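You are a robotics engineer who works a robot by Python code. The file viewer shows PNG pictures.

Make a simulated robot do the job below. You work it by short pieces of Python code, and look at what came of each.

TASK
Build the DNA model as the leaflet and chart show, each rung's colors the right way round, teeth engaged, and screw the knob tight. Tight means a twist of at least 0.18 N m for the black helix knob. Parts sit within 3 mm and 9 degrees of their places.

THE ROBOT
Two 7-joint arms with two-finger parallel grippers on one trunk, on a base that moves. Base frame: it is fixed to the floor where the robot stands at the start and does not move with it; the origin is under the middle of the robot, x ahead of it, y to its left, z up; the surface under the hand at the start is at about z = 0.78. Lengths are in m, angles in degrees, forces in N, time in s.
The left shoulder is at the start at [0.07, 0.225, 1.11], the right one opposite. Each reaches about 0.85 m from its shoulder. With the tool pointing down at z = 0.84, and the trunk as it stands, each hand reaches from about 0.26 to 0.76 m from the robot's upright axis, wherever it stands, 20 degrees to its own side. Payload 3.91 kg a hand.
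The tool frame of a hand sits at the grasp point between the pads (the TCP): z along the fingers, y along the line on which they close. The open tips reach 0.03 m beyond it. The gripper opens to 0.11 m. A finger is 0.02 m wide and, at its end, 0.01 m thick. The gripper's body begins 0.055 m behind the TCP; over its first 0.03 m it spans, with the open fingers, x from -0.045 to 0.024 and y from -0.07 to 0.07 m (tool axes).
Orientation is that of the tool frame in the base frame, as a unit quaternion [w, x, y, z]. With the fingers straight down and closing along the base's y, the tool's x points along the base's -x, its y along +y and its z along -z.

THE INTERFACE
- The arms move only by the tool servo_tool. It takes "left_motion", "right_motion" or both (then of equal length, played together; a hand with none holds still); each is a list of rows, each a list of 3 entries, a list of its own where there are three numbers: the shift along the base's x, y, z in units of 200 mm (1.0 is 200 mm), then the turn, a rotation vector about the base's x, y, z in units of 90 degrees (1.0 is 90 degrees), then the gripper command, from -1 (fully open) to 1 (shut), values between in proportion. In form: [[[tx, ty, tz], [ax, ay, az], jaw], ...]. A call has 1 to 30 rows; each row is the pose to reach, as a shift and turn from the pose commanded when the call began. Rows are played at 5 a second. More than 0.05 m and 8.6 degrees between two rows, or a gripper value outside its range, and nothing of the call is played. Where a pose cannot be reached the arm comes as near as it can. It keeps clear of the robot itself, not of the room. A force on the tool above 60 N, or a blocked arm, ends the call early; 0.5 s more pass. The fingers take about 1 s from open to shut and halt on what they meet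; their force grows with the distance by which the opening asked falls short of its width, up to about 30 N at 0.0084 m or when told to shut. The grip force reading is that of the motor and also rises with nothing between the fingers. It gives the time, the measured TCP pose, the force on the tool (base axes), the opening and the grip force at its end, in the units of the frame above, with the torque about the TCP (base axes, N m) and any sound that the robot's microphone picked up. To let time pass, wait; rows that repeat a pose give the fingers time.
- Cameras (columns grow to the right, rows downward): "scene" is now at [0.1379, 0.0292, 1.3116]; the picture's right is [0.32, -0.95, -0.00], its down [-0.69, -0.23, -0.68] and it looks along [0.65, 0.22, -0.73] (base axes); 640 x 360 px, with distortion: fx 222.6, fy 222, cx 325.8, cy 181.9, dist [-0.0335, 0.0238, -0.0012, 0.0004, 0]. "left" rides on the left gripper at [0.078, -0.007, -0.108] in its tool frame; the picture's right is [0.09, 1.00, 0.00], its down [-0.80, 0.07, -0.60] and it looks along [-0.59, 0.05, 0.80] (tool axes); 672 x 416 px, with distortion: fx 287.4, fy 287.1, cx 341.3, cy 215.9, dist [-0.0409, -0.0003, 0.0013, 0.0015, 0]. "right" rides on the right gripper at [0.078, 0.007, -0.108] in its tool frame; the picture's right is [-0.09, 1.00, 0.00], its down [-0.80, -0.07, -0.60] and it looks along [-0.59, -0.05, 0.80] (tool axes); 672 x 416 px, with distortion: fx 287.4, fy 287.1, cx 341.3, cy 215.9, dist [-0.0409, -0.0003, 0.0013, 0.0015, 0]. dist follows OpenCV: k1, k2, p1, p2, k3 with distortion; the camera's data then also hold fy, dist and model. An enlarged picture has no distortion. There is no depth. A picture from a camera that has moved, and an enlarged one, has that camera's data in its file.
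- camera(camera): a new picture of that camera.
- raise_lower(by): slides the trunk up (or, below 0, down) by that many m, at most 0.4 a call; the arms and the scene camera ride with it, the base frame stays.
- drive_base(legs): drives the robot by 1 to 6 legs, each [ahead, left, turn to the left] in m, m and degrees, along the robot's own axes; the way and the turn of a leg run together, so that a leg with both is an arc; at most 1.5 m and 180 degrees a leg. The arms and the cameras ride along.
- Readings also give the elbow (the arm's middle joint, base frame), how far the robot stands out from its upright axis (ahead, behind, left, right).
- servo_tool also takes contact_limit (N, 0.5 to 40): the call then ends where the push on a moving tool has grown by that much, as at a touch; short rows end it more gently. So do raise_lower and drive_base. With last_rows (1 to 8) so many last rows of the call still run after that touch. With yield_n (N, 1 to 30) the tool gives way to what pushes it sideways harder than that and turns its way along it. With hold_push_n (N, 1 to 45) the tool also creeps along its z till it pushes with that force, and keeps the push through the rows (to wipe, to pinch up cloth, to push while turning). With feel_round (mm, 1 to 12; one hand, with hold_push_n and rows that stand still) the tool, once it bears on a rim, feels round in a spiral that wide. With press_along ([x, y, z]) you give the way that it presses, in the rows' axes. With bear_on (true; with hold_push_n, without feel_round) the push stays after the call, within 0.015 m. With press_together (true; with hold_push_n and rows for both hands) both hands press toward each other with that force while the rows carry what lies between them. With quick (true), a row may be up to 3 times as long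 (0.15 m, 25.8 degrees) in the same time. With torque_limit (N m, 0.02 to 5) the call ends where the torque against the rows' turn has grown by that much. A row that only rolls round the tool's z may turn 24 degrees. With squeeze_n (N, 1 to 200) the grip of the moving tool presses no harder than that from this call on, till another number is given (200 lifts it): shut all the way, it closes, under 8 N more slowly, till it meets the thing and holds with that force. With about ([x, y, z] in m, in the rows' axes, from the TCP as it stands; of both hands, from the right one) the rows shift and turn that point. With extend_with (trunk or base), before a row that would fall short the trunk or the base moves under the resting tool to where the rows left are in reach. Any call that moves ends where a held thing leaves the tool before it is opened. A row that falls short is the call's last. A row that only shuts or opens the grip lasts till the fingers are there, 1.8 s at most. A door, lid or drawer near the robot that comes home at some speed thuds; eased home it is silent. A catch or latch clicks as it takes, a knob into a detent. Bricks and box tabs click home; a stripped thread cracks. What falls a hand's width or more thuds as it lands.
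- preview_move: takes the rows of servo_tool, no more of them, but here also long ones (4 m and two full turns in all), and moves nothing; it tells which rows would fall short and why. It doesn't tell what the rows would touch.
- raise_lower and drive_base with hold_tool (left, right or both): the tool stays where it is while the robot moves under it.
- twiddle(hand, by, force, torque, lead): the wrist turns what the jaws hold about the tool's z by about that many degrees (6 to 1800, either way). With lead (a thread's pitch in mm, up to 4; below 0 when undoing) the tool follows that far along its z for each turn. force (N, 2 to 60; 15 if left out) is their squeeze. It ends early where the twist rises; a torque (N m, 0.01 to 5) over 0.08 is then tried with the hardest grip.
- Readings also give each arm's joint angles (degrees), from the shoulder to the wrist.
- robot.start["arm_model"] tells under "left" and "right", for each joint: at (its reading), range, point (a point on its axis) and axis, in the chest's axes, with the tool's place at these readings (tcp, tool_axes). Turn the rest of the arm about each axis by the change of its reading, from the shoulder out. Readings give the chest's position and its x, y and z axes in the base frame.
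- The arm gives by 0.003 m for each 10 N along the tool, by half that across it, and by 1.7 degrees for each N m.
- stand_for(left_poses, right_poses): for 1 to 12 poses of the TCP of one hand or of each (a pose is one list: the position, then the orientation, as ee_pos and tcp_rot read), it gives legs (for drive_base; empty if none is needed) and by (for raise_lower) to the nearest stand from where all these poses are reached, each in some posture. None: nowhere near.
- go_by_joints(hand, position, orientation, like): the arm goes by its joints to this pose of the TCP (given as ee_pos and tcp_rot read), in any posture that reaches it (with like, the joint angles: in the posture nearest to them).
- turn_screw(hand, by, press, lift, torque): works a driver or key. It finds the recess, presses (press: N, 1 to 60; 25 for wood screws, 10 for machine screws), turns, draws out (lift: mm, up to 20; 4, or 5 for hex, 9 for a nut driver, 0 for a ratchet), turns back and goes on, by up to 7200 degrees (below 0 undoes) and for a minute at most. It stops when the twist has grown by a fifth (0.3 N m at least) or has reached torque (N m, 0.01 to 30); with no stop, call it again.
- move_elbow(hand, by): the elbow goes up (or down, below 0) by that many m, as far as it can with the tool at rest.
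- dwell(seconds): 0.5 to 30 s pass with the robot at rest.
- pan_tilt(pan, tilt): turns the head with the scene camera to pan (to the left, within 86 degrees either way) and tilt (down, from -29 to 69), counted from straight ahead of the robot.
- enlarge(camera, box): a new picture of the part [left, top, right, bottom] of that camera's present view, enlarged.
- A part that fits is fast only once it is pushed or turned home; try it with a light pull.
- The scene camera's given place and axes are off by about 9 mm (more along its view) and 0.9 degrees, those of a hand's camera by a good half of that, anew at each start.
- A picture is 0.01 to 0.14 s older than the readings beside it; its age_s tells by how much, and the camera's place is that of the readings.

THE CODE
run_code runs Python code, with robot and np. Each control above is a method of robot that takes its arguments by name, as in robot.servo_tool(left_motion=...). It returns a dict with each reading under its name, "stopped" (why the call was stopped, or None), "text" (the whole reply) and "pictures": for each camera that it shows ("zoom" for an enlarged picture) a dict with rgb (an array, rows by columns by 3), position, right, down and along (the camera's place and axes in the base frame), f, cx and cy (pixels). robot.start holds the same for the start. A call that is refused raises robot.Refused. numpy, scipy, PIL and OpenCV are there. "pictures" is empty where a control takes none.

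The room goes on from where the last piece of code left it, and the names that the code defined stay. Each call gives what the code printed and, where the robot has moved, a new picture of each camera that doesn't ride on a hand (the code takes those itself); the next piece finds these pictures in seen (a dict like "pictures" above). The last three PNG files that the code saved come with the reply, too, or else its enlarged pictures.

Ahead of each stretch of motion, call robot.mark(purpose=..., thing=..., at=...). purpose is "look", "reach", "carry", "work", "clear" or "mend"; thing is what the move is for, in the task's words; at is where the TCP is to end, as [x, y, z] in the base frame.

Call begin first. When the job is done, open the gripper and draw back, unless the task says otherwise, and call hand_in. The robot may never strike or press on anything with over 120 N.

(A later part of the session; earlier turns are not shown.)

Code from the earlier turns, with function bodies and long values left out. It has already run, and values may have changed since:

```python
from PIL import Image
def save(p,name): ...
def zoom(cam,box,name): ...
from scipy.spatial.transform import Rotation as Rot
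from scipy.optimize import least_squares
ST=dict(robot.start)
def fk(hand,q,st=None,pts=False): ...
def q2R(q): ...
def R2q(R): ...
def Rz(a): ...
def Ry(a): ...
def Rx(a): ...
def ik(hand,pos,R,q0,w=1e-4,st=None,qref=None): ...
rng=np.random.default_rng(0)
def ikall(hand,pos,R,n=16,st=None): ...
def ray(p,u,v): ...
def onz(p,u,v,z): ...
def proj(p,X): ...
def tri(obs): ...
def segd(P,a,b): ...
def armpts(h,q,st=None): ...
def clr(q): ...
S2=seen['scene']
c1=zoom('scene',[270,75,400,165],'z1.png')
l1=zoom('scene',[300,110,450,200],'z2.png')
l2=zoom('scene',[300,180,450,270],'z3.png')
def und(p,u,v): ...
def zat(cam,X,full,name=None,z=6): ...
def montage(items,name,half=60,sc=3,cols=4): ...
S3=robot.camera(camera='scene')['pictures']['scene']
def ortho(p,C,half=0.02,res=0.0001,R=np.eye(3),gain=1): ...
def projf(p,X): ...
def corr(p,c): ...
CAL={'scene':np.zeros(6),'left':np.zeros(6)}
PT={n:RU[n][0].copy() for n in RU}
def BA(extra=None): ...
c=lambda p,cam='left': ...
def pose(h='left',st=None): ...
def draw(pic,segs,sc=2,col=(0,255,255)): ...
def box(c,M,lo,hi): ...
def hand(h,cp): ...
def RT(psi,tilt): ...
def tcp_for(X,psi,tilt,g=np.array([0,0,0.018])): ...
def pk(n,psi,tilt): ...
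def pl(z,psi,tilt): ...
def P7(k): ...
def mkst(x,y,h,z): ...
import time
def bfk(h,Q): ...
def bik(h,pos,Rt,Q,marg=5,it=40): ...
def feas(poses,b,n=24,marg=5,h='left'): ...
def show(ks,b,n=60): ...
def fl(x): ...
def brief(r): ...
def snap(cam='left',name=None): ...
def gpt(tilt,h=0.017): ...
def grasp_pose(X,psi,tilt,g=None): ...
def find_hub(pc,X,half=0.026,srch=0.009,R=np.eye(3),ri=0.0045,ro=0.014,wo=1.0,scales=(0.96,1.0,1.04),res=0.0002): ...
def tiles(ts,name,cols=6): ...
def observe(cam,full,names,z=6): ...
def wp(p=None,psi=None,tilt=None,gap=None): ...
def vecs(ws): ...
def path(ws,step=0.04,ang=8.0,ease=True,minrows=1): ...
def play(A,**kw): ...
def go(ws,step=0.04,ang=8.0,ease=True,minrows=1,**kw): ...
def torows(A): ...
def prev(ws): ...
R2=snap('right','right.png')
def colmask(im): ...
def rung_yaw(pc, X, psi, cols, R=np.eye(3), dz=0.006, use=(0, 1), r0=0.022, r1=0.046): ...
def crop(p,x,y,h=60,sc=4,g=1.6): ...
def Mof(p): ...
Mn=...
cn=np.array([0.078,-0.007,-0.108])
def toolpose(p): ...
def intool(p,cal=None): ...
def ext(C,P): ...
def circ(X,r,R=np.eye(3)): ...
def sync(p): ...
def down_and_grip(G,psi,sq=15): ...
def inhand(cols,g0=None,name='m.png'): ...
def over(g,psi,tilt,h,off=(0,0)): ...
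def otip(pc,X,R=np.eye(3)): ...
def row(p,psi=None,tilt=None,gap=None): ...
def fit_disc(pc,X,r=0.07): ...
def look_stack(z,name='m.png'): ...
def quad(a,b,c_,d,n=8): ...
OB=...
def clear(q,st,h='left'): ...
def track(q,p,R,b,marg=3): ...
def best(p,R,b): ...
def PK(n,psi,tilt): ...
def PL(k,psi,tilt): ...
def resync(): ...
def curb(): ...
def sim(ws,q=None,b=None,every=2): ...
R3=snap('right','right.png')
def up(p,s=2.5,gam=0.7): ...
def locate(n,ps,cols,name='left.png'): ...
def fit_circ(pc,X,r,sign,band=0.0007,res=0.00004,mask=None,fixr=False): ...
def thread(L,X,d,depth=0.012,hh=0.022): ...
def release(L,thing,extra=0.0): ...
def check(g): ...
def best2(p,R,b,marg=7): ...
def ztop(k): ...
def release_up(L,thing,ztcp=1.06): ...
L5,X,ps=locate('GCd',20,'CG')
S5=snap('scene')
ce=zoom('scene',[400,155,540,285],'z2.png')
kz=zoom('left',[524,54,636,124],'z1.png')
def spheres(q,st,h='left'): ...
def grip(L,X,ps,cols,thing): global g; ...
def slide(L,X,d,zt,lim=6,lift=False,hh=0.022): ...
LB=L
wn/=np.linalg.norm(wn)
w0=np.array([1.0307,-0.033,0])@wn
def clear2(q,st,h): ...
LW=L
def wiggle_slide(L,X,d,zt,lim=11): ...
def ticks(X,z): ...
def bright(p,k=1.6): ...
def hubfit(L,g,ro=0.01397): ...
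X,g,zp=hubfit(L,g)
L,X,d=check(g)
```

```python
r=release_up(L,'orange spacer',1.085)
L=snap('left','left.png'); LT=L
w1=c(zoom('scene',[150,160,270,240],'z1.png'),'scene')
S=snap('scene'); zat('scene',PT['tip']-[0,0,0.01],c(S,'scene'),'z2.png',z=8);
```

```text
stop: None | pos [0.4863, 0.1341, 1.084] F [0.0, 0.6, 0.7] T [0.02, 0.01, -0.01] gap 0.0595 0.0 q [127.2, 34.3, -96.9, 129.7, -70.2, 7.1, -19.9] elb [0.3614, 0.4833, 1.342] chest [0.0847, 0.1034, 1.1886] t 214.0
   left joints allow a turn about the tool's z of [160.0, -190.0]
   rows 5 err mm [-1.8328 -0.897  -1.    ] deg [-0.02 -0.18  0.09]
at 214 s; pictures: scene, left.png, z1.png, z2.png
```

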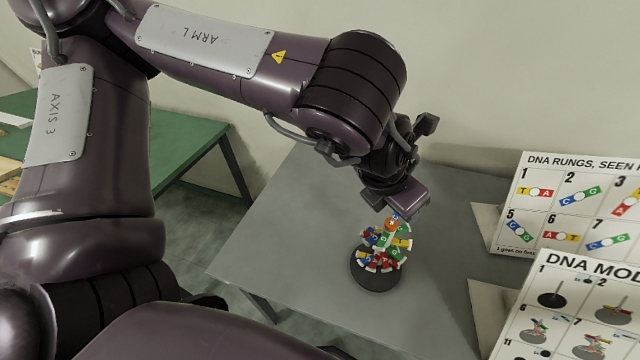

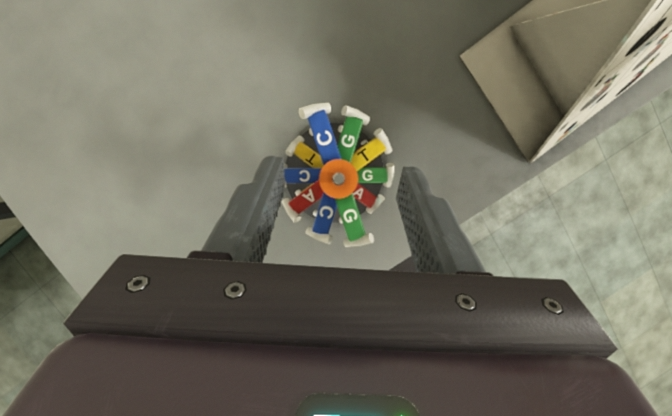

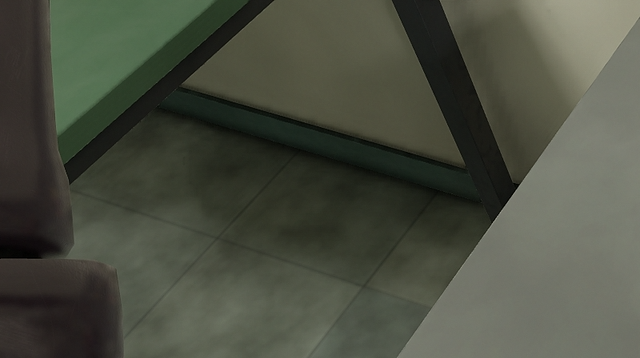

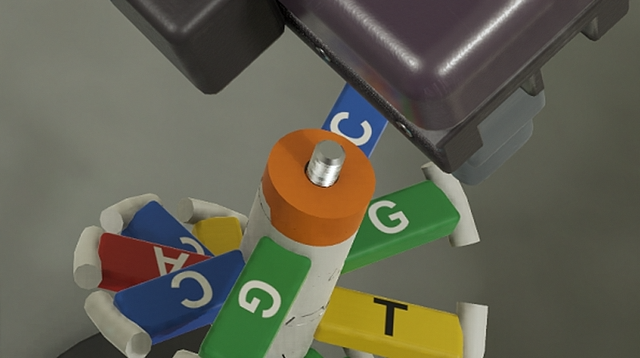

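```python
print('table back edge',w0)
for uv in [(160,110),(300,150),(470,199)]:
    P=onz(w1,*uv,0); print('baseboard foot',P,P@wn)
for uv in [(490,0),(520,150),(544,275)]:
    P=onz(c(LW),*uv,0.779); print('edge',P,P@wn)
for uv in [(496,0),(528,150),(552,275)]:
    P=onz(c(LW),*uv,0.779); print('dark end',P,P@wn)
# front edge and robot column
for uv in [(222,0),(205,250)]: print('front',onz(c(LB),*uv,0.779))
for z in [0.1,0.2,0.3]: print('plate',onz(c(LB),163,143,z),onz(c(LB),165,235,z),onz(c(LB),212,107,z),onz(c(LB),208,180,z))
for z in [0.9,0.95,1.0,1.05]: print('chest',onz(c(LB),48,200,z))
kc=c(kz)
Bc=onz(kc,292,225,0.779); print('knob bottom',Bc)
for h in [0.018,0.02,0.022,0.024,0.026]: print(h,onz(kc,351,209,0.779+h))
Kt=onz(kc,351,209,0.801)
Image.fromarray(draw(bright(kc,3),[circ(Kt,0.014),circ(Kt-[0,0,0.022],0.014)])).save('z1.png')
Image.fromarray(up(L5,2)).save('z2.png')
for uv in [(492,148),(479,218)]: print('gusset',onz(c(L5),*uv,0.782))
```

```text
table back edge 1.016344198757663
baseboard foot [0.7688 1.8982 0.    ] 1.022783984063437
baseboard foot [0.8154 1.5726 0.    ] 1.024095045810395
baseboard foot [0.8666 1.2084 0.    ] 1.0247284496976201
edge [0.9729 0.3888 0.779 ] 1.0171355967130704
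edge [0.9849 0.2822 0.779 ] 1.0143991522383775
edge [0.9986 0.1802 0.779 ] 1.0138748787013665
dark end [0.9772 0.3883 0.779 ] 1.0213615137201582
dark end [0.9912 0.2812 0.779 ] 1.0204397117840858
dark end [1.0054 0.1789 0.779 ] 1.0204535734486697
front [0.2985 0.3085 0.779 ]
front [ 0.3466 -0.0211  0.779 ]
plate [-0.129   0.0696  0.1   ] [-0.0598 -0.2685  0.1   ] [0.0187 0.2402 0.1   ] [ 0.0591 -0.0198  0.1   ]
plate [-0.0715  0.0757  0.2   ] [-0.0088 -0.2311  0.2   ] [0.0625 0.2305 0.2   ] [ 0.0992 -0.0054  0.2   ]
plate [-0.014   0.0818  0.3   ] [ 0.0423 -0.1937  0.3   ] [0.1063 0.2208 0.3   ] [0.1393 0.009  0.3   ]
chest [0.2272 0.0347 0.9   ]
chest [0.2745 0.0527 0.95  ]
chest [0.3218 0.0708 1.    ]
chest [0.3692 0.0888 1.05  ]
knob bottom [ 1.0088 -0.2613  0.779 ]
0.018 [ 1.0079 -0.2616  0.797 ]
0.02 [ 1.0066 -0.2602  0.799 ]
0.022 [ 1.0054 -0.2588  0.801 ]
0.024 [ 1.0041 -0.2574  0.803 ]
0.026 [ 1.0028 -0.256   0.805 ]
gusset [ 0.8795 -0.1845  0.782 ]
gusset [ 0.78   -0.2166  0.782 ]
at 214 s; pictures: z1.png, z2.png
```

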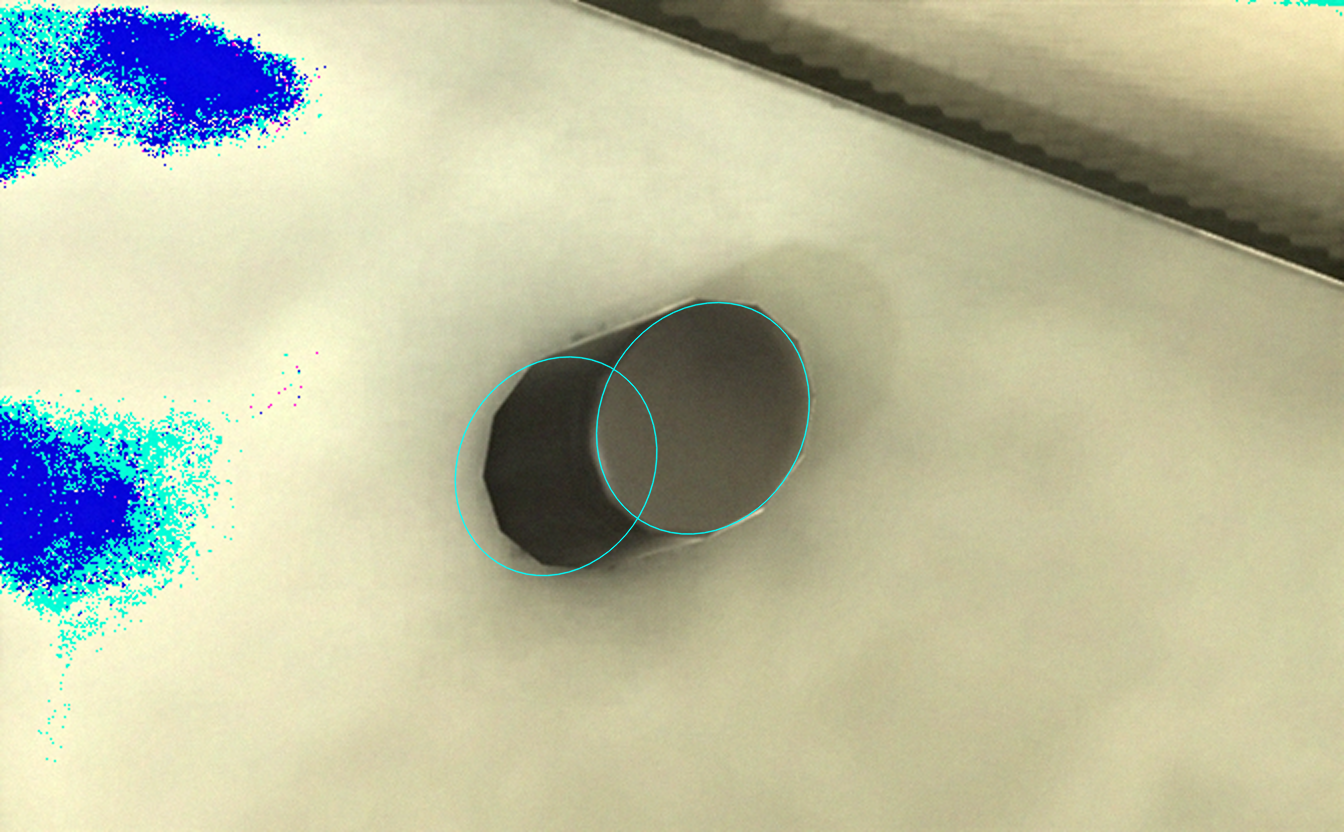

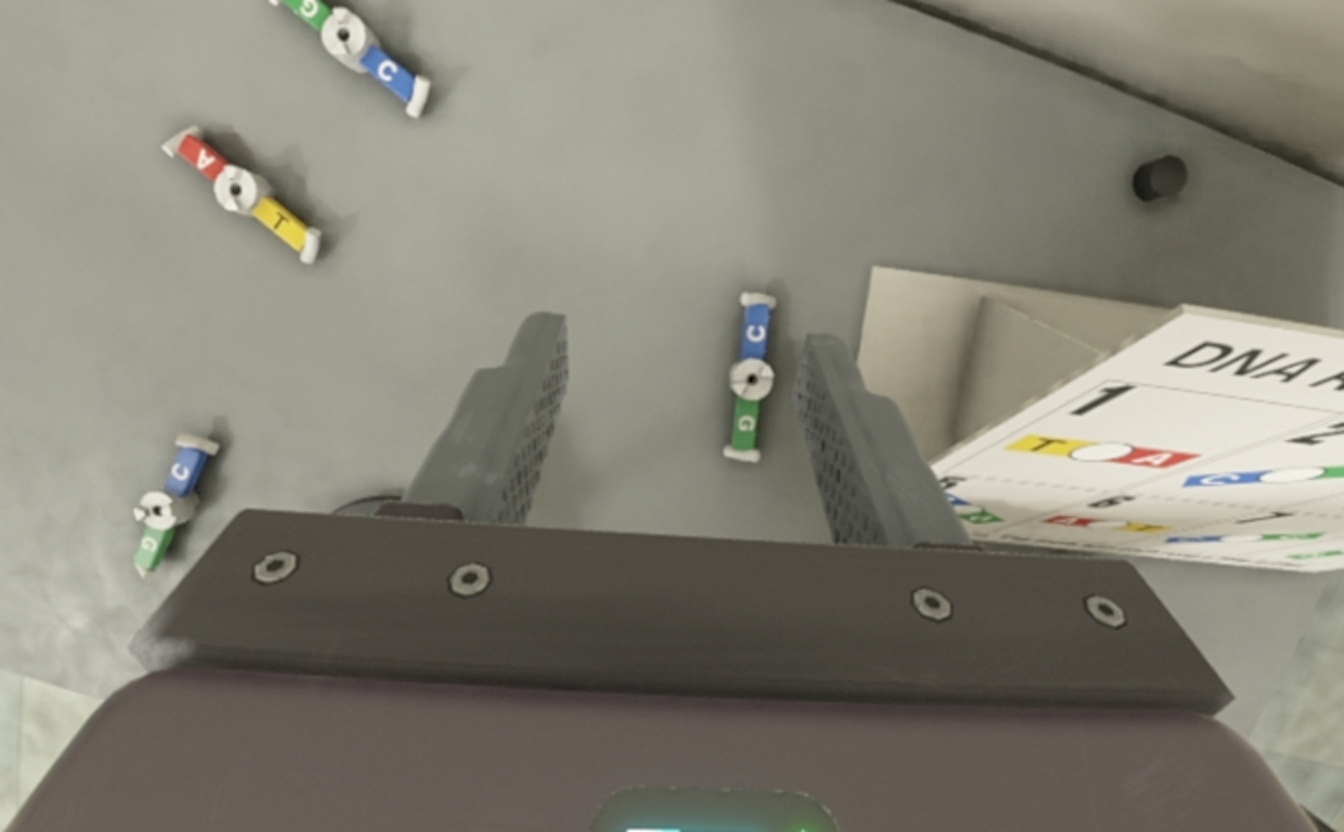

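```python
def bright(p,k=1.6):
    q=dict(p); q['rgb']=np.clip(np.asarray(p['rgb']).astype(float)*k,0,255).astype(np.uint8); return q
Lb=c(LB); o_=Lb['position']; print(o_)
def tn(u,v):
    o,d=ray(Lb,u,v); return d[1]/d[0]
for a_,b_ in [((60,177),(60,221)),((130,177),(125,211))]: print('rails x',o_[0]-2*(o_[1]-0.0)/(tn(*a_)+tn(*b_))-0.203)
print('edges t',tn(55,254),tn(50,157),tn(25,128))
print('leg',onz(c(S2,'scene'),400,299,0),onz(c(S3,'scene'),265,296,0))
R0=robot.start['pictures'].get('right')
print('plate front',[onz(c(S3,'scene'),*uv,0.15) for uv in [(313,344),(335,342),(362,359)]])
KN=np.array([1.008,-0.2615,0.797]); w0=1.035
gk=np.array([0,0,0.016])
res=[]
for b in [(0.30,-0.15,-40,1.33),(0.30,-0.05,-40,1.33),(0.30,-0.15,-40,1.38),(0.33,-0.15,-30,1.33),(0.30,0.02,-45,1.30),(0.33,-0.15,-40,1.38)]:
    for ps_ in [188,160]:
        Q,ok_=feas([(grasp_pose(KN,ps_,0,gk),RT(ps_,0))],b,n=60,marg=4); qs=Q[0][ok_[0]]; print(b,ps_,len(qs)); out=[]
        for x in qs:
            if not any(np.abs(x-y).max()<25 for y in out): out.append(x)
        for x in sorted(out,key=lambda x:x[2]): print('    ',x.round(0),fk('left',x,mkst(*b),True)[2][3].round(2),clear2(x,mkst(*b),'left'))
```

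```text
[0.4914 0.1353 1.1791]
rails x -0.06358601300177158
rails x -0.05137497101243721
edges t 0.6154005407558223 0.21726954978737073 0.12441450396966564
leg [ 0.4469 -0.5821  0.    ] [0.3017 0.5075 0.    ]
plate front [array([0.2184, 0.149 , 0.15  ]), array([0.2675, 0.0671, 0.15  ]), array([ 0.2651, -0.0579,  0.15  ])]
(0.3, -0.15, -40, 1.33) 188 15
     [ 48.  14.   4.  20. -17. -68.  50.] [ 0.72 -0.11  1.15] {'rod': 0.25, 'rodH': 0.577, 'leaf': 0.135, 'chart': -0.012, 'wall': 0.028}
     [ 49.   8.  15.  20.  17. -68.  16.] [ 0.71 -0.14  1.15] {'rod': 0.255, 'rodH': 0.577, 'leaf': 0.126, 'chart': -0.024, 'wall': 0.028}
(0.3, -0.15, -40, 1.33) 160 26
     [ 48.  14.   5.  20. -17. -68.  22.] [ 0.72 -0.11  1.15] {'rod': 0.25, 'rodH': 0.601, 'leaf': 0.135, 'chart': -0.012, 'wall': 0.017}
     [ 47.   9.  14.  22.  13. -69.  -8.] [ 0.71 -0.13  1.15] {'rod': 0.252, 'rodH': 0.601, 'leaf': 0.123, 'chart': -0.024, 'wall': 0.017}
(0.3, -0.05, -40, 1.33) 188 0
(0.3, -0.05, -40, 1.33) 160 0
(0.3, -0.15, -40, 1.38) 188 0
(0.3, -0.15, -40, 1.38) 160 0
(0.33, -0.15, -30, 1.33) 188 0
(0.33, -0.15, -30, 1.33) 160 0
(0.3, 0.02, -45, 1.3) 188 0
(0.3, 0.02, -45, 1.3) 160 0
(0.33, -0.15, -40, 1.38) 188 20
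     [ 43.   9.  10.  20.   0. -64.  34.] [ 0.72 -0.12  1.18] {'rod': 0.287, 'rodH': 0.576, 'leaf': 0.164, 'chart': -0.004, 'wall': 0.028}
(0.33, -0.15, -40, 1.38) 160 17
     [ 43.   9.  10.  20.  -0. -64.   7.] [ 0.72 -0.12  1.18] {'rod': 0.287, 'rodH': 0.6, 'leaf': 0.164, 'chart': -0.004, 'wall': 0.018}
at 214 s; pictures: none, as the robot has not moved
```

```python
from scipy.spatial import cKDTree
KD={k:cKDTree(v) for k,v in OB.items()}
def spheres(q,st,h='left'):
    p,R,P=fk(h,q,st,True); S_=[]
    for a,b,ra,rb in [(P[1],P[3],0.07,0.06),(P[3],P[4],0.055,0.042),(P[4],P[5],0.05,0.045),(P[5],p-0.11*R[:,2],0.042,0.035)]:
        for s in np.linspace(0,1,10): S_.append(np.r_[a*(1-s)+b*s,ra*(1-s)+rb*s])
    H=[np.r_[p+R@[x,y,z],0.0] for x in (-0.026,0.025) for y in np.linspace(-0.06,0.06,7) for z in (-0.055,-0.085,-0.115)]+[np.r_[p+R@[-0.045,y,z],0.0] for y in (-.02,.02) for z in (-0.06,-0.11)]
    return np.array(S_),np.array(H)
def clear2(q,st,h='left'):
    A_,H=spheres(q,st,h); p,R=fk(h,q,st); S_=np.vstack([A_,H,[np.r_[p+R@[0.085,0,-0.12],0.025]]])
    cl={k:round(float((KD[k].query(S_[:,:3])[0]-S_[:,3]).min()),3) for k in KD}
    cl['wall']=round(float((w0-S_[:,:3]@wn-S_[:,3]).min()),3); return cl
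f0=np.array([0.3466,-0.0211,0])@wn
def basex(y,hd,m=0.03):
    cs=[Rz(hd)@np.array([x_,y_,0]) for x_ in (-0.04,-0.18) for y_ in (-0.07,0.07)]
    return (f0-m-max(c_@wn for c_ in cs)-y*wn[1])/wn[0]
out=[]; t0=time.time()
while time.time()-t0<45:
    h='left' if rng.random()<0.65 else 'right'
    hd=rng.uniform(-45,10) if h=='left' else rng.uniform(5,60); y_=rng.uniform(-0.25,0.1); z_=rng.uniform(1.22,1.45)
    b=(basex(y_,hd),y_,hd,z_)
    if rng.random()<0.5: ps_,tl_=188,0
    else: ps_,tl_=rng.uniform(-85,-30),rng.uniform(20,50)
    G_=grasp_pose(KN,ps_,tl_,gk); sh=fk(h,[0]*7,mkst(*b),True)[2][1]
    if np.linalg.norm(G_-0.19*RT(ps_,tl_)[:,2]-sh)>0.65: continue
    Q,ok_=feas([(G_,RT(ps_,tl_))],b,n=30,marg=4,h=h); qs=Q[0][ok_[0]]
    if not len(qs): continue
    cls=[clear2(x,mkst(*b),h) for x in qs[:8]]; sc_=[min(x['rod'],x['chart'],x['leaf'],x['wall']*2) for x in cls]; i=int(np.argmax(sc_))
    out.append((h,tl_>0,sc_[i],min(sc_),np.round(b,3),round(ps_),round(tl_),qs[i].round(0),cls[i]))
for h in ['left','right']:
    for t_ in [False,True]:
        for x in sorted([o for o in out if o[0]==h and o[1]==t_],key=lambda o:-o[2]-0.3*o[3])[:5]: print(x)
```

```text
('left', False, 0.056, -0.016, array([  0.32 ,  -0.249, -41.759,   1.377]), 188, 0, array([  67.,   16.,  143.,   30.,   44.,   23., -107.]), {'rod': 0.373, 'leaf': 0.22, 'chart': 0.058, 'wall': 0.028})
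('left', False, 0.055, -0.024, array([  0.323,  -0.243, -39.376,   1.381]), 188, 0, array([  63.,   16.,  143.,   20.,   45.,   27., -102.]), {'rod': 0.363, 'leaf': 0.214, 'chart': 0.055, 'wall': 0.028})
('left', False, 0.056, -0.037, array([  0.32 ,  -0.24 , -40.762,   1.316]), 188, 0, array([  82.,   10.,  143.,   50.,   42.,   23., -115.]), {'rod': 0.318, 'leaf': 0.193, 'chart': 0.058, 'wall': 0.028})
('left', False, 0.056, -0.037, array([  0.311,  -0.207, -44.615,   1.331]), 188, 0, array([  76.,   13.,  141.,   40.,   46.,   23., -106.]), {'rod': 0.318, 'leaf': 0.198, 'chart': 0.056, 'wall': 0.028})
('left', False, 0.054, -0.033, array([  0.33 ,  -0.239, -33.987,   1.317]), 188, 0, array([  80.,    4.,  143.,   43.,   42.,   27., -111.]), {'rod': 0.304, 'leaf': 0.19, 'chart': 0.054, 'wall': 0.028})
('left', True, 0.048, 0.018, array([  0.325,  -0.053, -19.051,   1.244]), -68, 50, array([  50.,    7.,  -41.,   31.,  -38.,   -6., -159.]), {'rod': 0.097, 'leaf': 0.182, 'chart': 0.065, 'wall': 0.024})
('left', True, 0.058, -0.028, array([  0.34 ,  -0.216, -24.387,   1.223]), -62, 49, array([  22.,   36.,  -20.,   74.,  -46.,  -13., -148.]), {'rod': 0.093, 'leaf': 0.088, 'chart': 0.059, 'wall': 0.029})
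('left', True, 0.04, 0.021, array([  0.336,  -0.067, -12.079,   1.248]), -64, 44, array([  54.,   -5.,  -35.,   20.,  -38.,  -17., -168.]), {'rod': 0.106, 'leaf': 0.163, 'chart': 0.04, 'wall': 0.025})
('left', True, 0.04, 0.021, array([ 0.358, -0.138, -3.237,  1.238]), -70, 44, array([  56.,   -5.,  -42.,   22.,  -48.,  -12., -168.]), {'rod': 0.112, 'leaf': 0.137, 'chart': 0.04, 'wall': 0.021})
('left', True, 0.051, -0.019, array([  0.306,  -0.039, -30.781,   1.245]), -56, 45, array([  40.,   23.,  -40.,   53.,  -31.,  -21., -139.]), {'rod': 0.092, 'leaf': 0.191, 'chart': 0.051, 'wall': 0.033})
('right', False, 0.056, 0.015, array([ 0.33 , -0.116, 37.082,  1.412]), 188, 0, array([  51.,   37., -104.,   20.,  -46.,   21.,  114.]), {'rod': 0.462, 'leaf': 0.223, 'chart': 0.056, 'wall': 0.028})
('right', False, 0.058, -0.003, array([ 0.315, -0.185, 54.822,  1.429]), 188, 0, array([  47.,   36.,  143.,   20.,   50.,    8., -118.]), {'rod': 0.457, 'leaf': 0.238, 'chart': 0.063, 'wall': 0.029})
('right', False, 0.056, -0.003, array([ 0.325, -0.059, 35.34 ,  1.345]), 188, 0, array([  69.,   23.,  130.,   40.,   55.,   10., -136.]), {'rod': 0.38, 'leaf': 0.2, 'chart': 0.061, 'wall': 0.028})
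('right', False, 0.054, 0.001, array([ 0.317, -0.132, 47.87 ,  1.434]), 188, 0, array([  43.,   45., -106.,   20.,  -36.,   28.,  124.]), {'rod': 0.46, 'leaf': 0.24, 'chart': 0.054, 'wall': 0.028})
('right', False, 0.056, -0.008, array([ 0.31 , -0.042, 44.29 ,  1.353]), 188, 0, array([ 49.,  64., -97.,  41., -46.,  19., 112.]), {'rod': 0.374, 'leaf': 0.21, 'chart': 0.058, 'wall': 0.028})
('right', True, 0.054, -0.037, array([ 0.294,  0.082, 43.271,  1.228]), -64, 49, array([ 39.,   4.,  77.,  72.,  48., -13., 151.]), {'rod': 0.096, 'leaf': 0.09, 'chart': 0.063, 'wall': 0.027})
('right', True, 0.031, 0.022, array([ 0.275,  0.073, 57.795,  1.363]), -44, 23, array([ 41.,  48., 143.,  39.,  36.,  -8.,  97.]), {'rod': 0.263, 'leaf': 0.214, 'chart': 0.031, 'wall': 0.028})
('right', True, 0.032, 0.016, array([ 0.314, -0.224, 59.969,  1.434]), -74, 32, array([ 49.,  24., 143.,  25.,  25.,  37., 146.]), {'rod': 0.401, 'leaf': 0.224, 'chart': 0.032, 'wall': 0.016})
('right', True, 0.038, -0.01, array([ 0.344, -0.245, 39.955,  1.304]), -63, 27, array([  78.,   32., -128.,   55.,  -65.,   -5.,   44.]), {'rod': 0.488, 'leaf': 0.175, 'chart': 0.043, 'wall': 0.019})
('right', True, 0.038, -0.014, array([ 0.312, -0.209, 59.787,  1.37 ]), -62, 26, array([  69.,   56., -140.,   58.,  -44.,    1.,   48.]), {'rod': 0.459, 'leaf': 0.241, 'chart': 0.051, 'wall': 0.019})
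at 214 s; pictures: none, as the robot has not moved
```

```python
for b in [(0.328,-0.12,38,1.38),(0.328,-0.12,38,1.35)]:
    print(b,basex(b[1],b[2]))
    for nm,p_,ps_ in [('knob',grasp_pose(KN,188,0,gk),188),('knob+.1',grasp_pose(KN+[0,0,0.1],188,0,gk),188),('above',np.array([0.99,-0.26,1.12]),188),('pre',np.array([0.9,-0.25,1.19]),188),('rod',np.r_[PT['tip'][:2],1.035],188),('rod+',np.r_[PT['tip'][:2],1.1],188)]:
        Q,ok_=feas([(p_,RT(ps_,0))],b,n=60,marg=4,h='right'); qs=Q[0][ok_[0]]; print(nm,len(qs)); o_=[]
        for x in qs:
            if not any(np.abs(x-y).max()<35 for y in o_) and x[2]<30: o_.append(x)
        for x in sorted(o_,key=lambda x:x[2]): print('    ',x.round(0),fk('right',x,mkst(*b),True)[2][3].round(2),clear2(x,mkst(*b),'right'))
print(ST['right_joint angles'],pose('right'))
```

```text
(0.328, -0.12, 38, 1.38) 0.32957057672103657
knob 26
     [  61.   48. -116.   41.  -41.   19.  126.] [ 0.79 -0.31  1.27] {'rod': 0.461, 'leaf': 0.227, 'chart': 0.059, 'wall': 0.028}
     [ 33.  42. -23.  28. -60. -33.  73.] [ 0.75 -0.32  1.2 ] {'rod': 0.452, 'leaf': 0.164, 'chart': 0.025, 'wall': 0.028}
     [ 21.  30.  19.  39. -45. -63.  41.] [ 0.7  -0.31  1.15] {'rod': 0.429, 'leaf': 0.1, 'chart': -0.02, 'wall': 0.028}
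knob+.1 27
     [  78.   63. -117.   63.  -53.   11.  125.] [ 0.8  -0.37  1.34] {'rod': 0.462, 'leaf': 0.258, 'chart': 0.024, 'wall': 0.028}
     [ 28.  52. -19.  52. -79. -34.  94.] [ 0.75 -0.38  1.22] {'rod': 0.462, 'leaf': 0.175, 'chart': 0.024, 'wall': 0.019}
     [ 23.  14.  28.  63.  53. -90. -54.] [ 0.67 -0.24  1.12] {'rod': 0.363, 'leaf': 0.075, 'chart': 0.019, 'wall': 0.028}
above 21
     [ 129.   73. -140.   85.  -79.   11.  127.] [ 0.76 -0.43  1.43] {'rod': 0.462, 'leaf': 0.268, 'chart': 0.153, 'wall': 0.045}
     [-33. 142. -18.  94. -24.  37. 157.] [ 0.75 -0.32  1.56] {'rod': 0.462, 'leaf': 0.268, 'chart': 0.153, 'wall': 0.045}
     [-35. 116.  13.  88. -66.  22. 134.] [ 0.76 -0.41  1.48] {'rod': 0.462, 'leaf': 0.268, 'chart': 0.153, 'wall': 0.045}
pre 19
     [ -8. 143. -20. 116. -39.  35. 156.] [ 0.67 -0.37  1.61] {'rod': 0.462, 'leaf': 0.268, 'chart': 0.2, 'wall': 0.133}
     [ -1. 112.  -2. 111. -80.  20. 142.] [ 0.71 -0.46  1.49] {'rod': 0.462, 'leaf': 0.268, 'chart': 0.2, 'wall': 0.133}
rod 7
     [ 118.  -19. -125.  107.  -41.   14. -116.] [ 0.65 -0.01  1.5 ] {'rod': 0.079, 'leaf': 0.196, 'chart': 0.342, 'wall': 0.335}
     [  86.   -6. -103.  101.  -78.   -6. -133.] [ 0.72 -0.04  1.36] {'rod': 0.079, 'leaf': 0.196, 'chart': 0.279, 'wall': 0.264}
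rod+ 5
     [ 137.  -19. -123.  113.  -29.   25. -108.] [ 0.61 -0.05  1.58] {'rod': 0.142, 'leaf': 0.221, 'chart': 0.363, 'wall': 0.382}
     [ 109.   -7. -106.  109.  -66.   12. -124.] [ 0.71 -0.04  1.47] {'rod': 0.142, 'leaf': 0.221, 'chart': 0.363, 'wall': 0.281}
(0.328, -0.12, 38, 1.35) 0.32957057672103657
knob 26
     [  72.   52. -131.   52.  -37.   20.  134.] [ 0.8  -0.32  1.28] {'rod': 0.442, 'leaf': 0.218, 'chart': 0.059, 'wall': 0.028}
     [ 56.  54. -93.  45. -54.   7. 114.] [ 0.79 -0.34  1.24] {'rod': 0.442, 'leaf': 0.198, 'chart': 0.055, 'wall': 0.026}
     [ 39.  51. -50.  39. -64. -16.  94.] [ 0.76 -0.35  1.2 ] {'rod': 0.442, 'leaf': 0.166, 'chart': 0.038, 'wall': 0.021}
     [ 19.  30.  23.  46. -53. -68.  48.] [ 0.7  -0.32  1.11] {'rod': 0.417, 'leaf': 0.076, 'chart': -0.03, 'wall': 0.028}
knob+.1 28
     [  97.   61. -142.   70.  -47.   17.  134.] [ 0.8  -0.36  1.35] {'rod': 0.442, 'leaf': 0.237, 'chart': 0.024, 'wall': 0.028}
     [  75.   67. -105.   66.  -62.    6.  121.] [ 0.79 -0.39  1.31] {'rod': 0.442, 'leaf': 0.228, 'chart': 0.024, 'wall': 0.027}
     [ 47.  65. -60.  61. -73. -10. 110.] [ 0.77 -0.4   1.26] {'rod': 0.442, 'leaf': 0.202, 'chart': 0.024, 'wall': 0.018}
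     [ 25.  18.  21.  62.  72. -97. -69.] [ 0.69 -0.25  1.1 ] {'rod': 0.374, 'leaf': 0.077, 'chart': 0.007, 'wall': 0.028}
     [ 18.  15.  29.  73.  31. -97. -33.] [ 0.66 -0.26  1.08] {'rod': 0.365, 'leaf': 0.039, 'chart': 0.002, 'wall': 0.028}
above 13
     [-30. 118.  11.  89. -68.  25. 134.] [ 0.75 -0.41  1.47] {'rod': 0.442, 'leaf': 0.239, 'chart': 0.153, 'wall': 0.045}
pre 20
     [ -1. 134. -13. 114. -58.  34. 149.] [ 0.67 -0.42  1.55] {'rod': 0.442, 'leaf': 0.239, 'chart': 0.2, 'wall': 0.133}
rod 8
     [ 126.  -19. -124.  110.  -36.   19. -113.] [ 0.63 -0.03  1.51] {'rod': 0.079, 'leaf': 0.196, 'chart': 0.342, 'wall': 0.353}
     [  92.   -6. -101.  104.  -78.   -1. -130.] [ 0.72 -0.04  1.36] {'rod': 0.079, 'leaf': 0.196, 'chart': 0.279, 'wall': 0.263}
rod+ 7
     [ 146.  -19. -124.  114.  -21.   30. -104.] [ 0.58 -0.07  1.58] {'rod': 0.142, 'leaf': 0.221, 'chart': 0.363, 'wall': 0.411}
     [ 108.   -5. -100.  109.  -73.   13. -125.] [ 0.71 -0.05  1.44] {'rod': 0.142, 'leaf': 0.221, 'chart': 0.342, 'wall': 0.274}
[35.6, 108.1, -42.5, 65.4, 2.6, 58.2, -104.9] (array([ 0.5721, -0.5704,  1.239 ]), array([[ 0.0047,  0.4039,  0.9148],
       [ 0.4773, -0.8048,  0.3528],
       [ 0.8787,  0.435 , -0.1966]]))
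at 214 s; pictures: none, as the robot has not moved
```

```python
GK=grasp_pose(KN,170,0,gk)
robot.mark(purpose='reach',thing='black helix knob',at=fl(GK))
r=robot.raise_lower(by=0.18); ST.update(r); resync(); print(r['chest position'])
pR,RR=pose('right'); z_=RR[:,2]; ps0=np.degrees(np.arctan2(z_[1],z_[0])); tl0=np.degrees(np.arccos(-z_[2]))
ro0=np.degrees(Rot.from_matrix(RT(ps0,tl0).T@RR).as_rotvec()[2]); print(ps0,tl0,ro0)
pE=np.array([0.455,-0.345,1.20]); ro1=ps0+210
n=34; w=np.minimum(1,np.minimum((np.arange(n)+1)/2,(n-np.arange(n))/2.5)); s=np.cumsum(w)/w.sum()
PR=[(pR+(pE-pR)*x,RT(ps0,tl0*(1-x))@Rz(ro0+(ro1-ro0)*x),0.11-0.055*x) for x in s]
sl=np.clip(s/0.5,0,1); sl=sl*sl*(3-2*sl); pL,RL=pose('left')
PLf=[(pL+np.array([0.0,0.33,-0.03])*x,RL,0.06) for x in sl]
def genrows(P,p0,R0):
    rows=[]; last=np.zeros(3)
    for p,R,gp in P:
        v=np.degrees(Rot.from_matrix(R@R0.T).as_rotvec()); n_=np.linalg.norm(v)
        if n_>1:
            v2=v*(n_-360)/n_
            if np.linalg.norm(v2-last)<np.linalg.norm(v-last): v=v2
        last=v; rows.append([fl((p-p0)/0.2),fl(v/90),float(np.clip(1-2*gp/0.11,-1,1))])
    return rows
print(max(np.degrees(Rot.from_matrix(a[1]@b[1].T).magnitude()) for a,b in zip(PR[1:],PR[:-1])))
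print(robot.preview_move(right_motion=genrows(PR[1::2],pR,RR),left_motion=genrows(PLf[1::2],pL,RL))['text'])
```

```text
[0.0862, 0.1028, 1.3684]
21.181469440137665 78.66070868034704 -26.246988316997715
8.231196901674368
every row is in reach
at 217 s; pictures: scene
```

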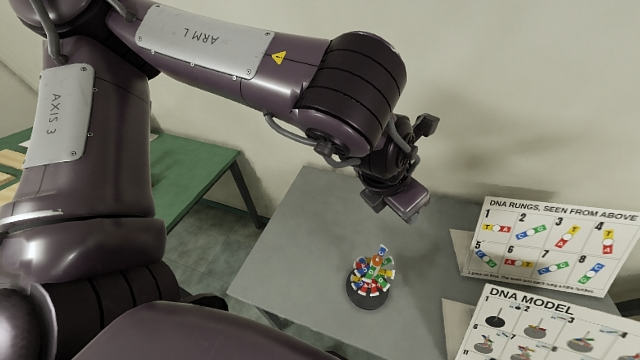

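```python
CAL['right']=np.zeros(6)
Ra=snap('right'); Rast=dict(ST); rf1=zoom('right',[160,150,272,220],'z1.png'); rf2=zoom('right',[410,135,522,205],'z1.png')
k=17
r=robot.servo_tool(right_motion=genrows(PR[:k],pR,RR),left_motion=genrows(PLf[:k],pL,RL)); ST.update(r); print(r['stopped'],r['right_ee_pos'],r['right_joint angles'],r['right_elbow'])
Rb=snap('right','z2.png'); Rbst=dict(ST)
CO={'leafTL':np.array([0.534,-0.117,1.044]),'leafTR':np.array([0.619,-0.524,1.046]),'leafBL':np.array([0.3865,-0.149,0.78]),'leafBR':np.array([0.472,-0.556,0.78]),'chartTL':np.array([0.824,-0.1116,1.044]),'chartBL':np.array([0.681,-0.160,0.78]),'chartBR':np.array([0.804,-0.56,0.78]),'chartTR':np.array([0.947,-0.512,1.046]),'tip':PT['tip']}
def zall(full):
    o={}
    for n_,X_ in CO.items():
        u,v=projf(full,X_)[0]
        if 5<u<667 and 5<v<255 and (X_-full['position'])@full['along']>0.05: o[n_]=zat('right',X_,full,z=5)
    return o
Rbz=zall(Rb)
if not r['stopped']:
    r=robot.servo_tool(right_motion=genrows(PR[k:],*PR[k-1][:2])); ST.update(r); print(r['text'])
    Rc=snap('right','z3.png'); Rcst=dict(ST); Rcz=zall(Rc); print(Rbz.keys(),Rcz.keys())
```

```text
None [0.5125, -0.4559, 1.3097] [42.1, 115.2, -35.2, 93.7, -58.7, 36.2, -1.9] [0.0843, -0.3958, 1.4667]
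time: 225.0
left_ee_pos: [0.487, 0.4653, 1.2345]
left_tcp_rot: [0.061, 0.939, -0.252, 0.228]
left_ft_force: [0.3, -0.8, 0.0]
left_torque: [0.0, 0.01, 0.0]
left_finger_gap: 0.0595
left_gripper_force: 0.2
left_joint angles: [112.2, 97.6, -87.4, 125.9, -84.0, 12.1, -87.9]
left_elbow: [0.1356, 0.6303, 1.3589]
right_ee_pos: [0.4547, -0.3446, 1.2023]
right_tcp_rot: [-0.001, 0.258, 0.966, -0.002]
right_ft_force: [0.6, 0.2, 0.1]
right_torque: [0.02, 0.01, -0.01]
right_finger_gap: 0.0561
right_gripper_force: 0.1
right_joint angles: [1.0, 122.6, -6.1, 112.7, -72.0, 27.8, 144.8]
right_elbow: [0.1658, -0.3718, 1.5276]
right joints allow a turn about the tool's z of: [30.0, -330.0]
trunk travel left (down, up): [-0.864, 0.076]
robot x, y, heading: [0.0815, 0.1103, -0.1]
stands out: [0.444, 0.265, 0.59, 0.554]
chest position: [0.0849, 0.1057, 1.368]
chest axes: [[1.0, -0.0034, -0.0025], [0.0034, 1.0, 0.0], [0.0025, 0.0, 1.0]]
head pan, tilt: [26.1, 47.0]
dict_keys(['leafTL', 'leafBL', 'chartTL', 'chartBL']) dict_keys(['leafTL', 'leafBR', 'chartTL', 'chartBL', 'chartBR'])
at 225 s; pictures: scene, z1.png, z2.png, z3.png
```

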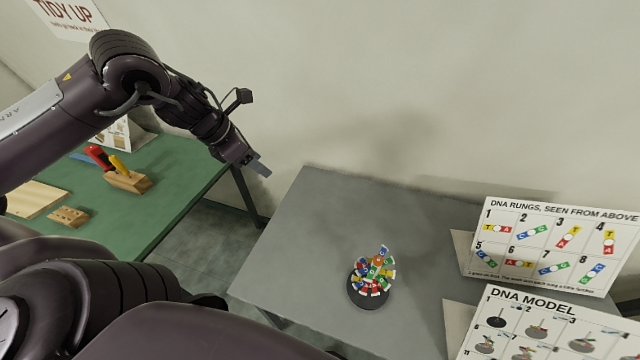

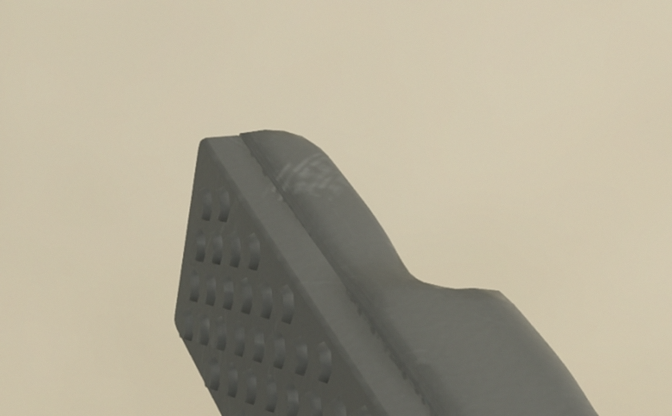

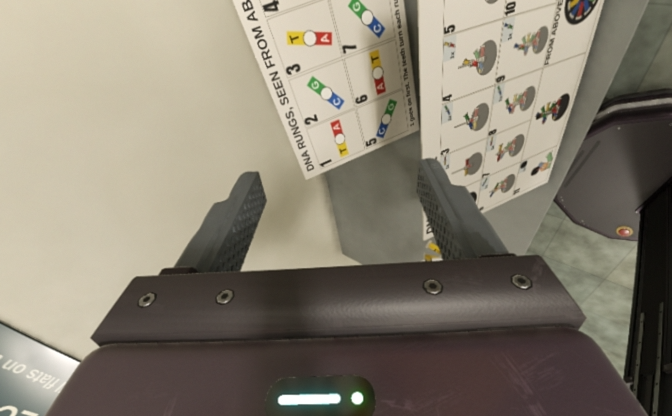

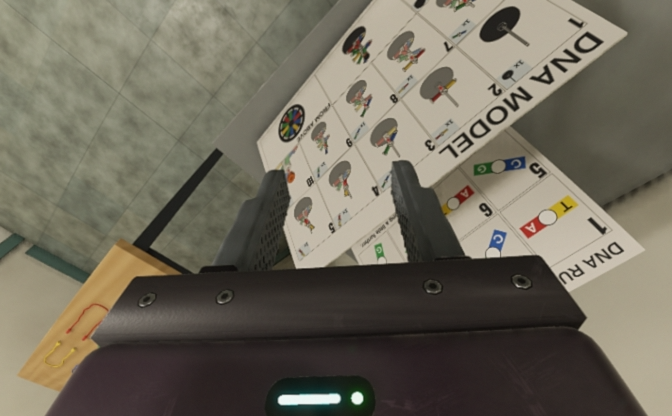

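```python
zoom('scene',[20,0,140,60],'z1.png')
rf3=zoom('right',[222,150,334,220],'z2.png'); rf4=zoom('right',[355,140,467,210],'z2.png')
Image.fromarray(np.vstack([np.clip(np.hstack([a['rgb'],b['rgb']])*1.4,0,255).astype(np.uint8) for a,b in [(rf1,rf2),(rf3,rf4)]])).save('z2.png')
montage([(Rbz[n_],CO[n_],'b '+n_) for n_ in Rbz]+[(Rcz[n_],CO[n_],'c '+n_) for n_ in ['leafTL','chartTL']],'z3.png',half=80,sc=3,cols=3)
```

```text
at 225 s; pictures: z1.png, z2.png, z3.png
```

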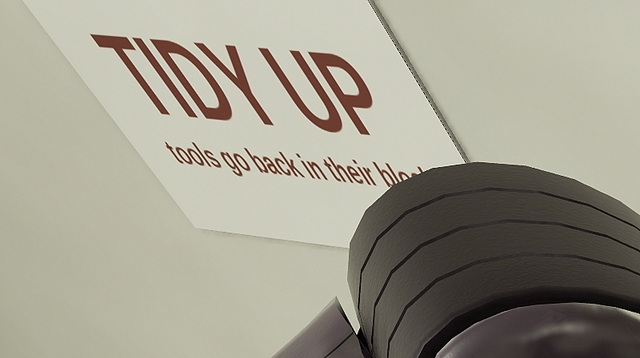

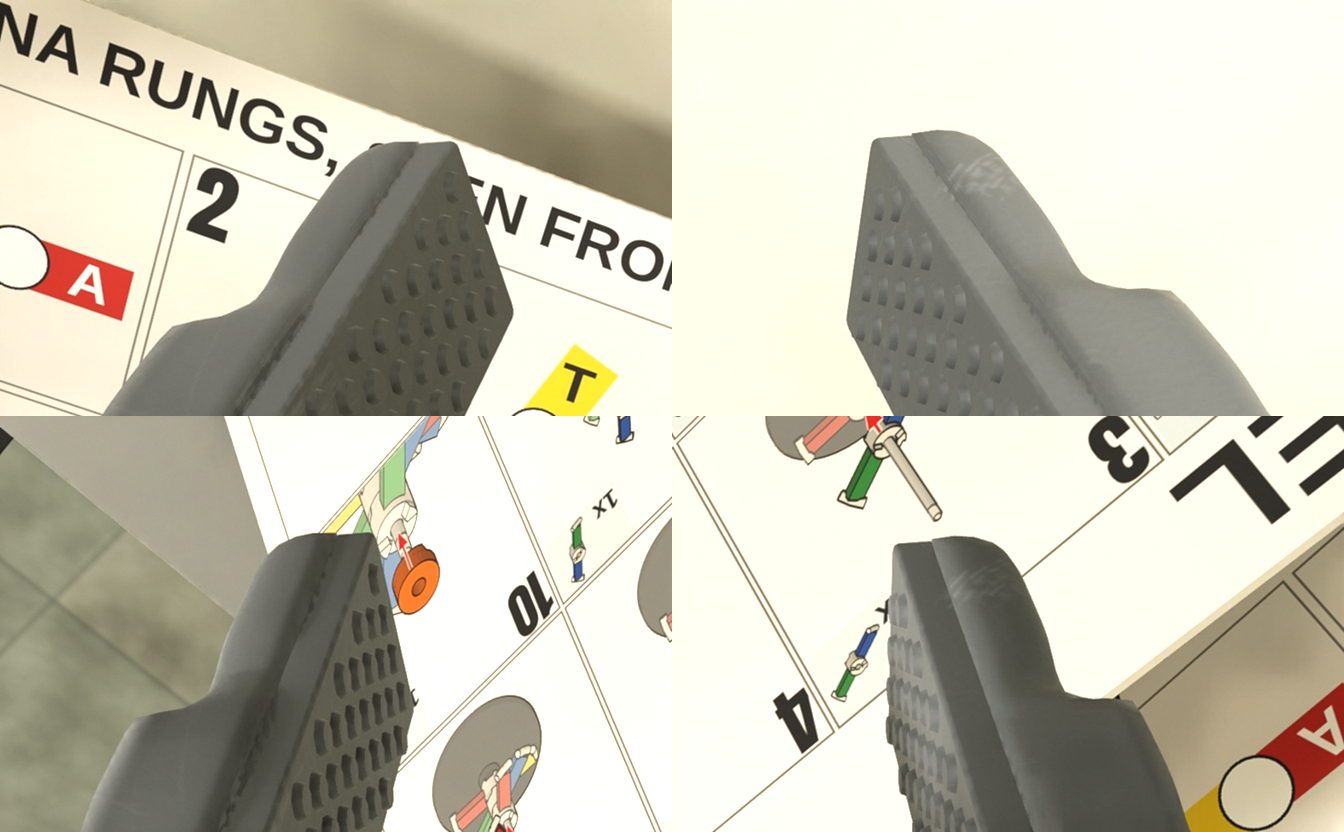

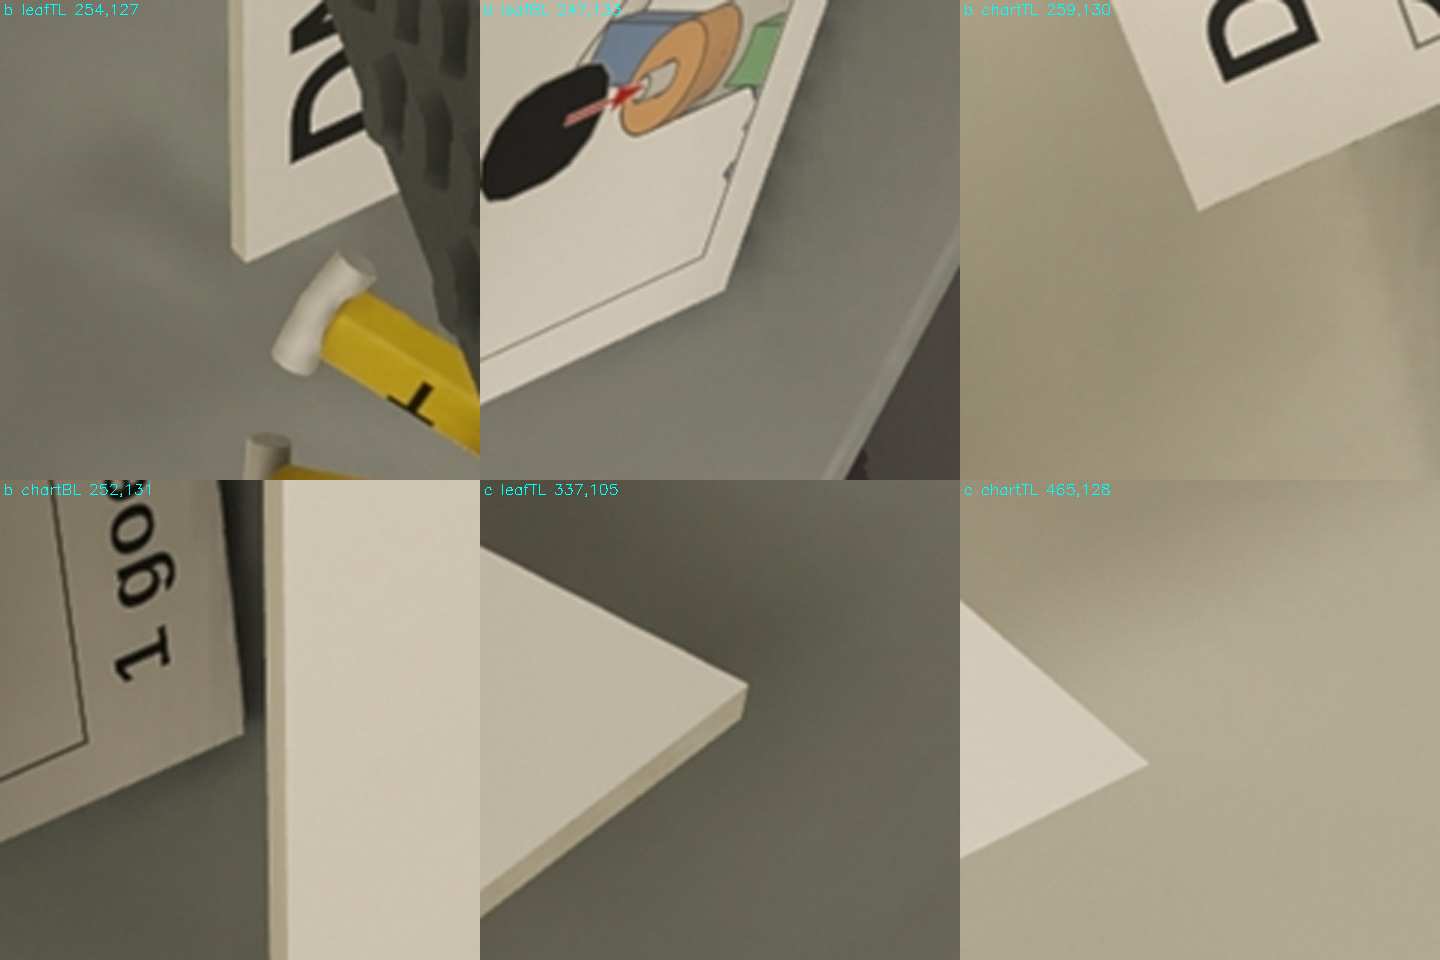

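```python
MN={'left':Mn,'right':Rot.from_matrix([q2R(s_['right_tcp_rot']).T@Mof(p_) for p_,s_ in [(Ra,Rast),(Rb,Rbst),(Rc,Rcst)]]).mean().as_matrix()}
CN={'left':cn,'right':np.array([0.078,0.007,-0.108])}; print(MN['right'])
def toolpose_h(p,h):
    R=Mof(p)@MN[h].T; return p['position']-R@CN[h],R
def intool_h(p,h,cal=None):
    q=dict(p); q['position']=CN[h]; q['right'],q['down'],q['along']=MN[h].T; return corr(q,CAL[h] if cal is None else cal)
FR=[(rf1,456,141,[.0096,-.0553]),(rf1,515,314,[-.0096,-.0553]),(rf2,201,139,[.0096,.0553]),(rf2,174,325,[-.0096,.0553]),(rf3,376,116,[.0096,-.0283]),(rf3,413,292,[-.0096,-.0283]),(rf4,221,127,[.0096,.0283]),(rf4,215,312,[-.0096,.0283])]
RO=[(Rbz['leafTL'],'leafTL',335.7,214.3,3),(Rbz['leafBL'],'leafBL',328.3,229.3,3),(Rbz['chartTL'],'chartTL',338,200,3),(Rbz['chartBL'],'chartBL',333,215,3),(Rcz['leafTL'],'leafTL',426.3,173,4),(Rcz['chartTL'],'chartTL',527.7,222,4),(R3,'chartTL',15,41,1.5),(R3,'chartTR',279,142,1.5),(R2,'chartTR',316,85,1.5)]
FX=[(c(L5),'chartTL',591,152,1.5),(c(ce,'scene'),'chartTL',333,34,1.5),(c(c1,'scene'),'chartTL',93,120,2),(c(ce,'scene'),'chartBL',254,328,2),(c(l1,'scene'),'leafTL',30,179,3),(c(S5,'scene'),'leafTL',469,285,1),(c(l2,'scene'),'leafBL',165,346,2),(c(LT),'leafBL',533,161,1),(c(c1,'scene'),'chartTR',467,16,2),(kc,'knob',351,209,3)]
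CO['knob']=KN.copy(); PRI={'knob':(KN,[0.003,0.003,0.0015])}
def BAR():
    names=sorted({o[1] for o in RO+FX})
    def f(x):
        P={n_:x[6+3*i:9+3*i] for i,n_ in enumerate(names)}; r=[x[:6]/[.003,.003,.005,.006,.006,.006]]
        r+=[(projf(intool_h(p_,'right',x[:6]),np.r_[xy,0.03])[0]-[u,v])/4 for p_,u,v,xy in FR]
        r+=[(projf(corr(p_,x[:6]),P[n_])[0]-[u,v])/s_ for p_,n_,u,v,s_ in RO]+[(projf(p_,P[n_])[0]-[u,v])/s_ for p_,n_,u,v,s_ in FX]
        r+=[(P[n_]-PRI[n_][0])/PRI[n_][1] for n_ in PRI if n_ in P]
        return np.concatenate(r)
    s=least_squares(f,np.r_[CAL['right'],np.concatenate([CO[n_] for n_ in names])],x_scale=0.001); CAL['right']=s.x[:6]
    print('cost',s.cost,s.x[:6],np.sqrt(np.diag(np.linalg.inv(s.jac.T@s.jac)))[:6])
    for i,n_ in enumerate(names): CO[n_]=s.x[6+3*i:9+3*i]; print(n_,CO[n_])
BAR()
# the way and the turn of one leg run together: an arc
def arc_leg(dx,dy,th):
    t=np.radians(th); M=np.array([[np.sin(t),-(1-np.cos(t))],[1-np.cos(t),np.sin(t)]])/t if abs(t)>1e-6 else np.eye(2)
    return fl(np.linalg.solve(M,[dx,dy]))+[float(th)]
bx,by,bh=ST['robot x, y, heading']; dd=Rz(-bh)@[0.322-bx,-0.125-by,0]; leg=arc_leg(dd[0],dd[1],38-bh); print(leg)
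robot.mark(purpose='reach',thing='black helix knob',at=fl(GK))
r=robot.drive_base(legs=[leg]); ST.update(r); print(r['text'])
Rd=snap('right','right.png')
```

```text
[[-0.0874 -0.8022 -0.5906]
 [ 0.9962 -0.07   -0.0523]
 [ 0.0006 -0.5929  0.8053]]
cost 12.236127301784157 [ 0.0011  0.0001  0.0012 -0.0012  0.0016 -0.0084] [0.0003 0.0003 0.0004 0.0016 0.0011 0.0016]
chartBL [ 0.6796 -0.1597  0.7819]
chartTL [ 0.8245 -0.113   1.0426]
chartTR [ 0.9476 -0.5126  1.0456]
knob [ 1.0079 -0.2616  0.797 ]
leafBL [ 0.3844 -0.1488  0.7852]
leafTL [ 0.5316 -0.1158  1.0438]
[0.15387283948817698, -0.306259499412796, 38.1]
time: 227.8
left_ee_pos: [0.4211, 0.405, 1.2353]
left_tcp_rot: [-0.016, 0.97, 0.068, 0.233]
left_ft_force: [-0.2, 0.1, -0.3]
left_torque: [-0.01, 0.03, -0.02]
left_finger_gap: 0.0595
left_gripper_force: 0.0
left_joint angles: [112.2, 97.4, -87.3, 125.9, -84.2, 12.0, -87.8]
left_elbow: [0.0419, 0.3215, 1.3653]
right_ee_pos: [0.8939, -0.2544, 1.2025]
right_tcp_rot: [-0.001, -0.071, 0.997, -0.002]
right_ft_force: [-0.6, 0.0, 1.2]
right_torque: [0.03, 0.03, 0.0]
right_finger_gap: 0.0561
right_gripper_force: 0.0
right_joint angles: [1.1, 122.6, -6.2, 112.8, -72.0, 27.8, 144.8]
right_elbow: [0.6837, -0.4524, 1.5286]
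trunk travel left (down, up): [-0.863, 0.077]
robot x, y, heading: [0.32, -0.1265, 37.6]
stands out: [0.444, 0.265, 0.59, 0.555]
chest position: [0.3254, -0.1258, 1.3678]
chest axes: [[0.7904, 0.6126, -0.003], [-0.6126, 0.7904, 0.0006], [0.0028, 0.0014, 1.0]]
head pan, tilt: [26.1, 47.0]
at 228 s; pictures: scene, right.png
```

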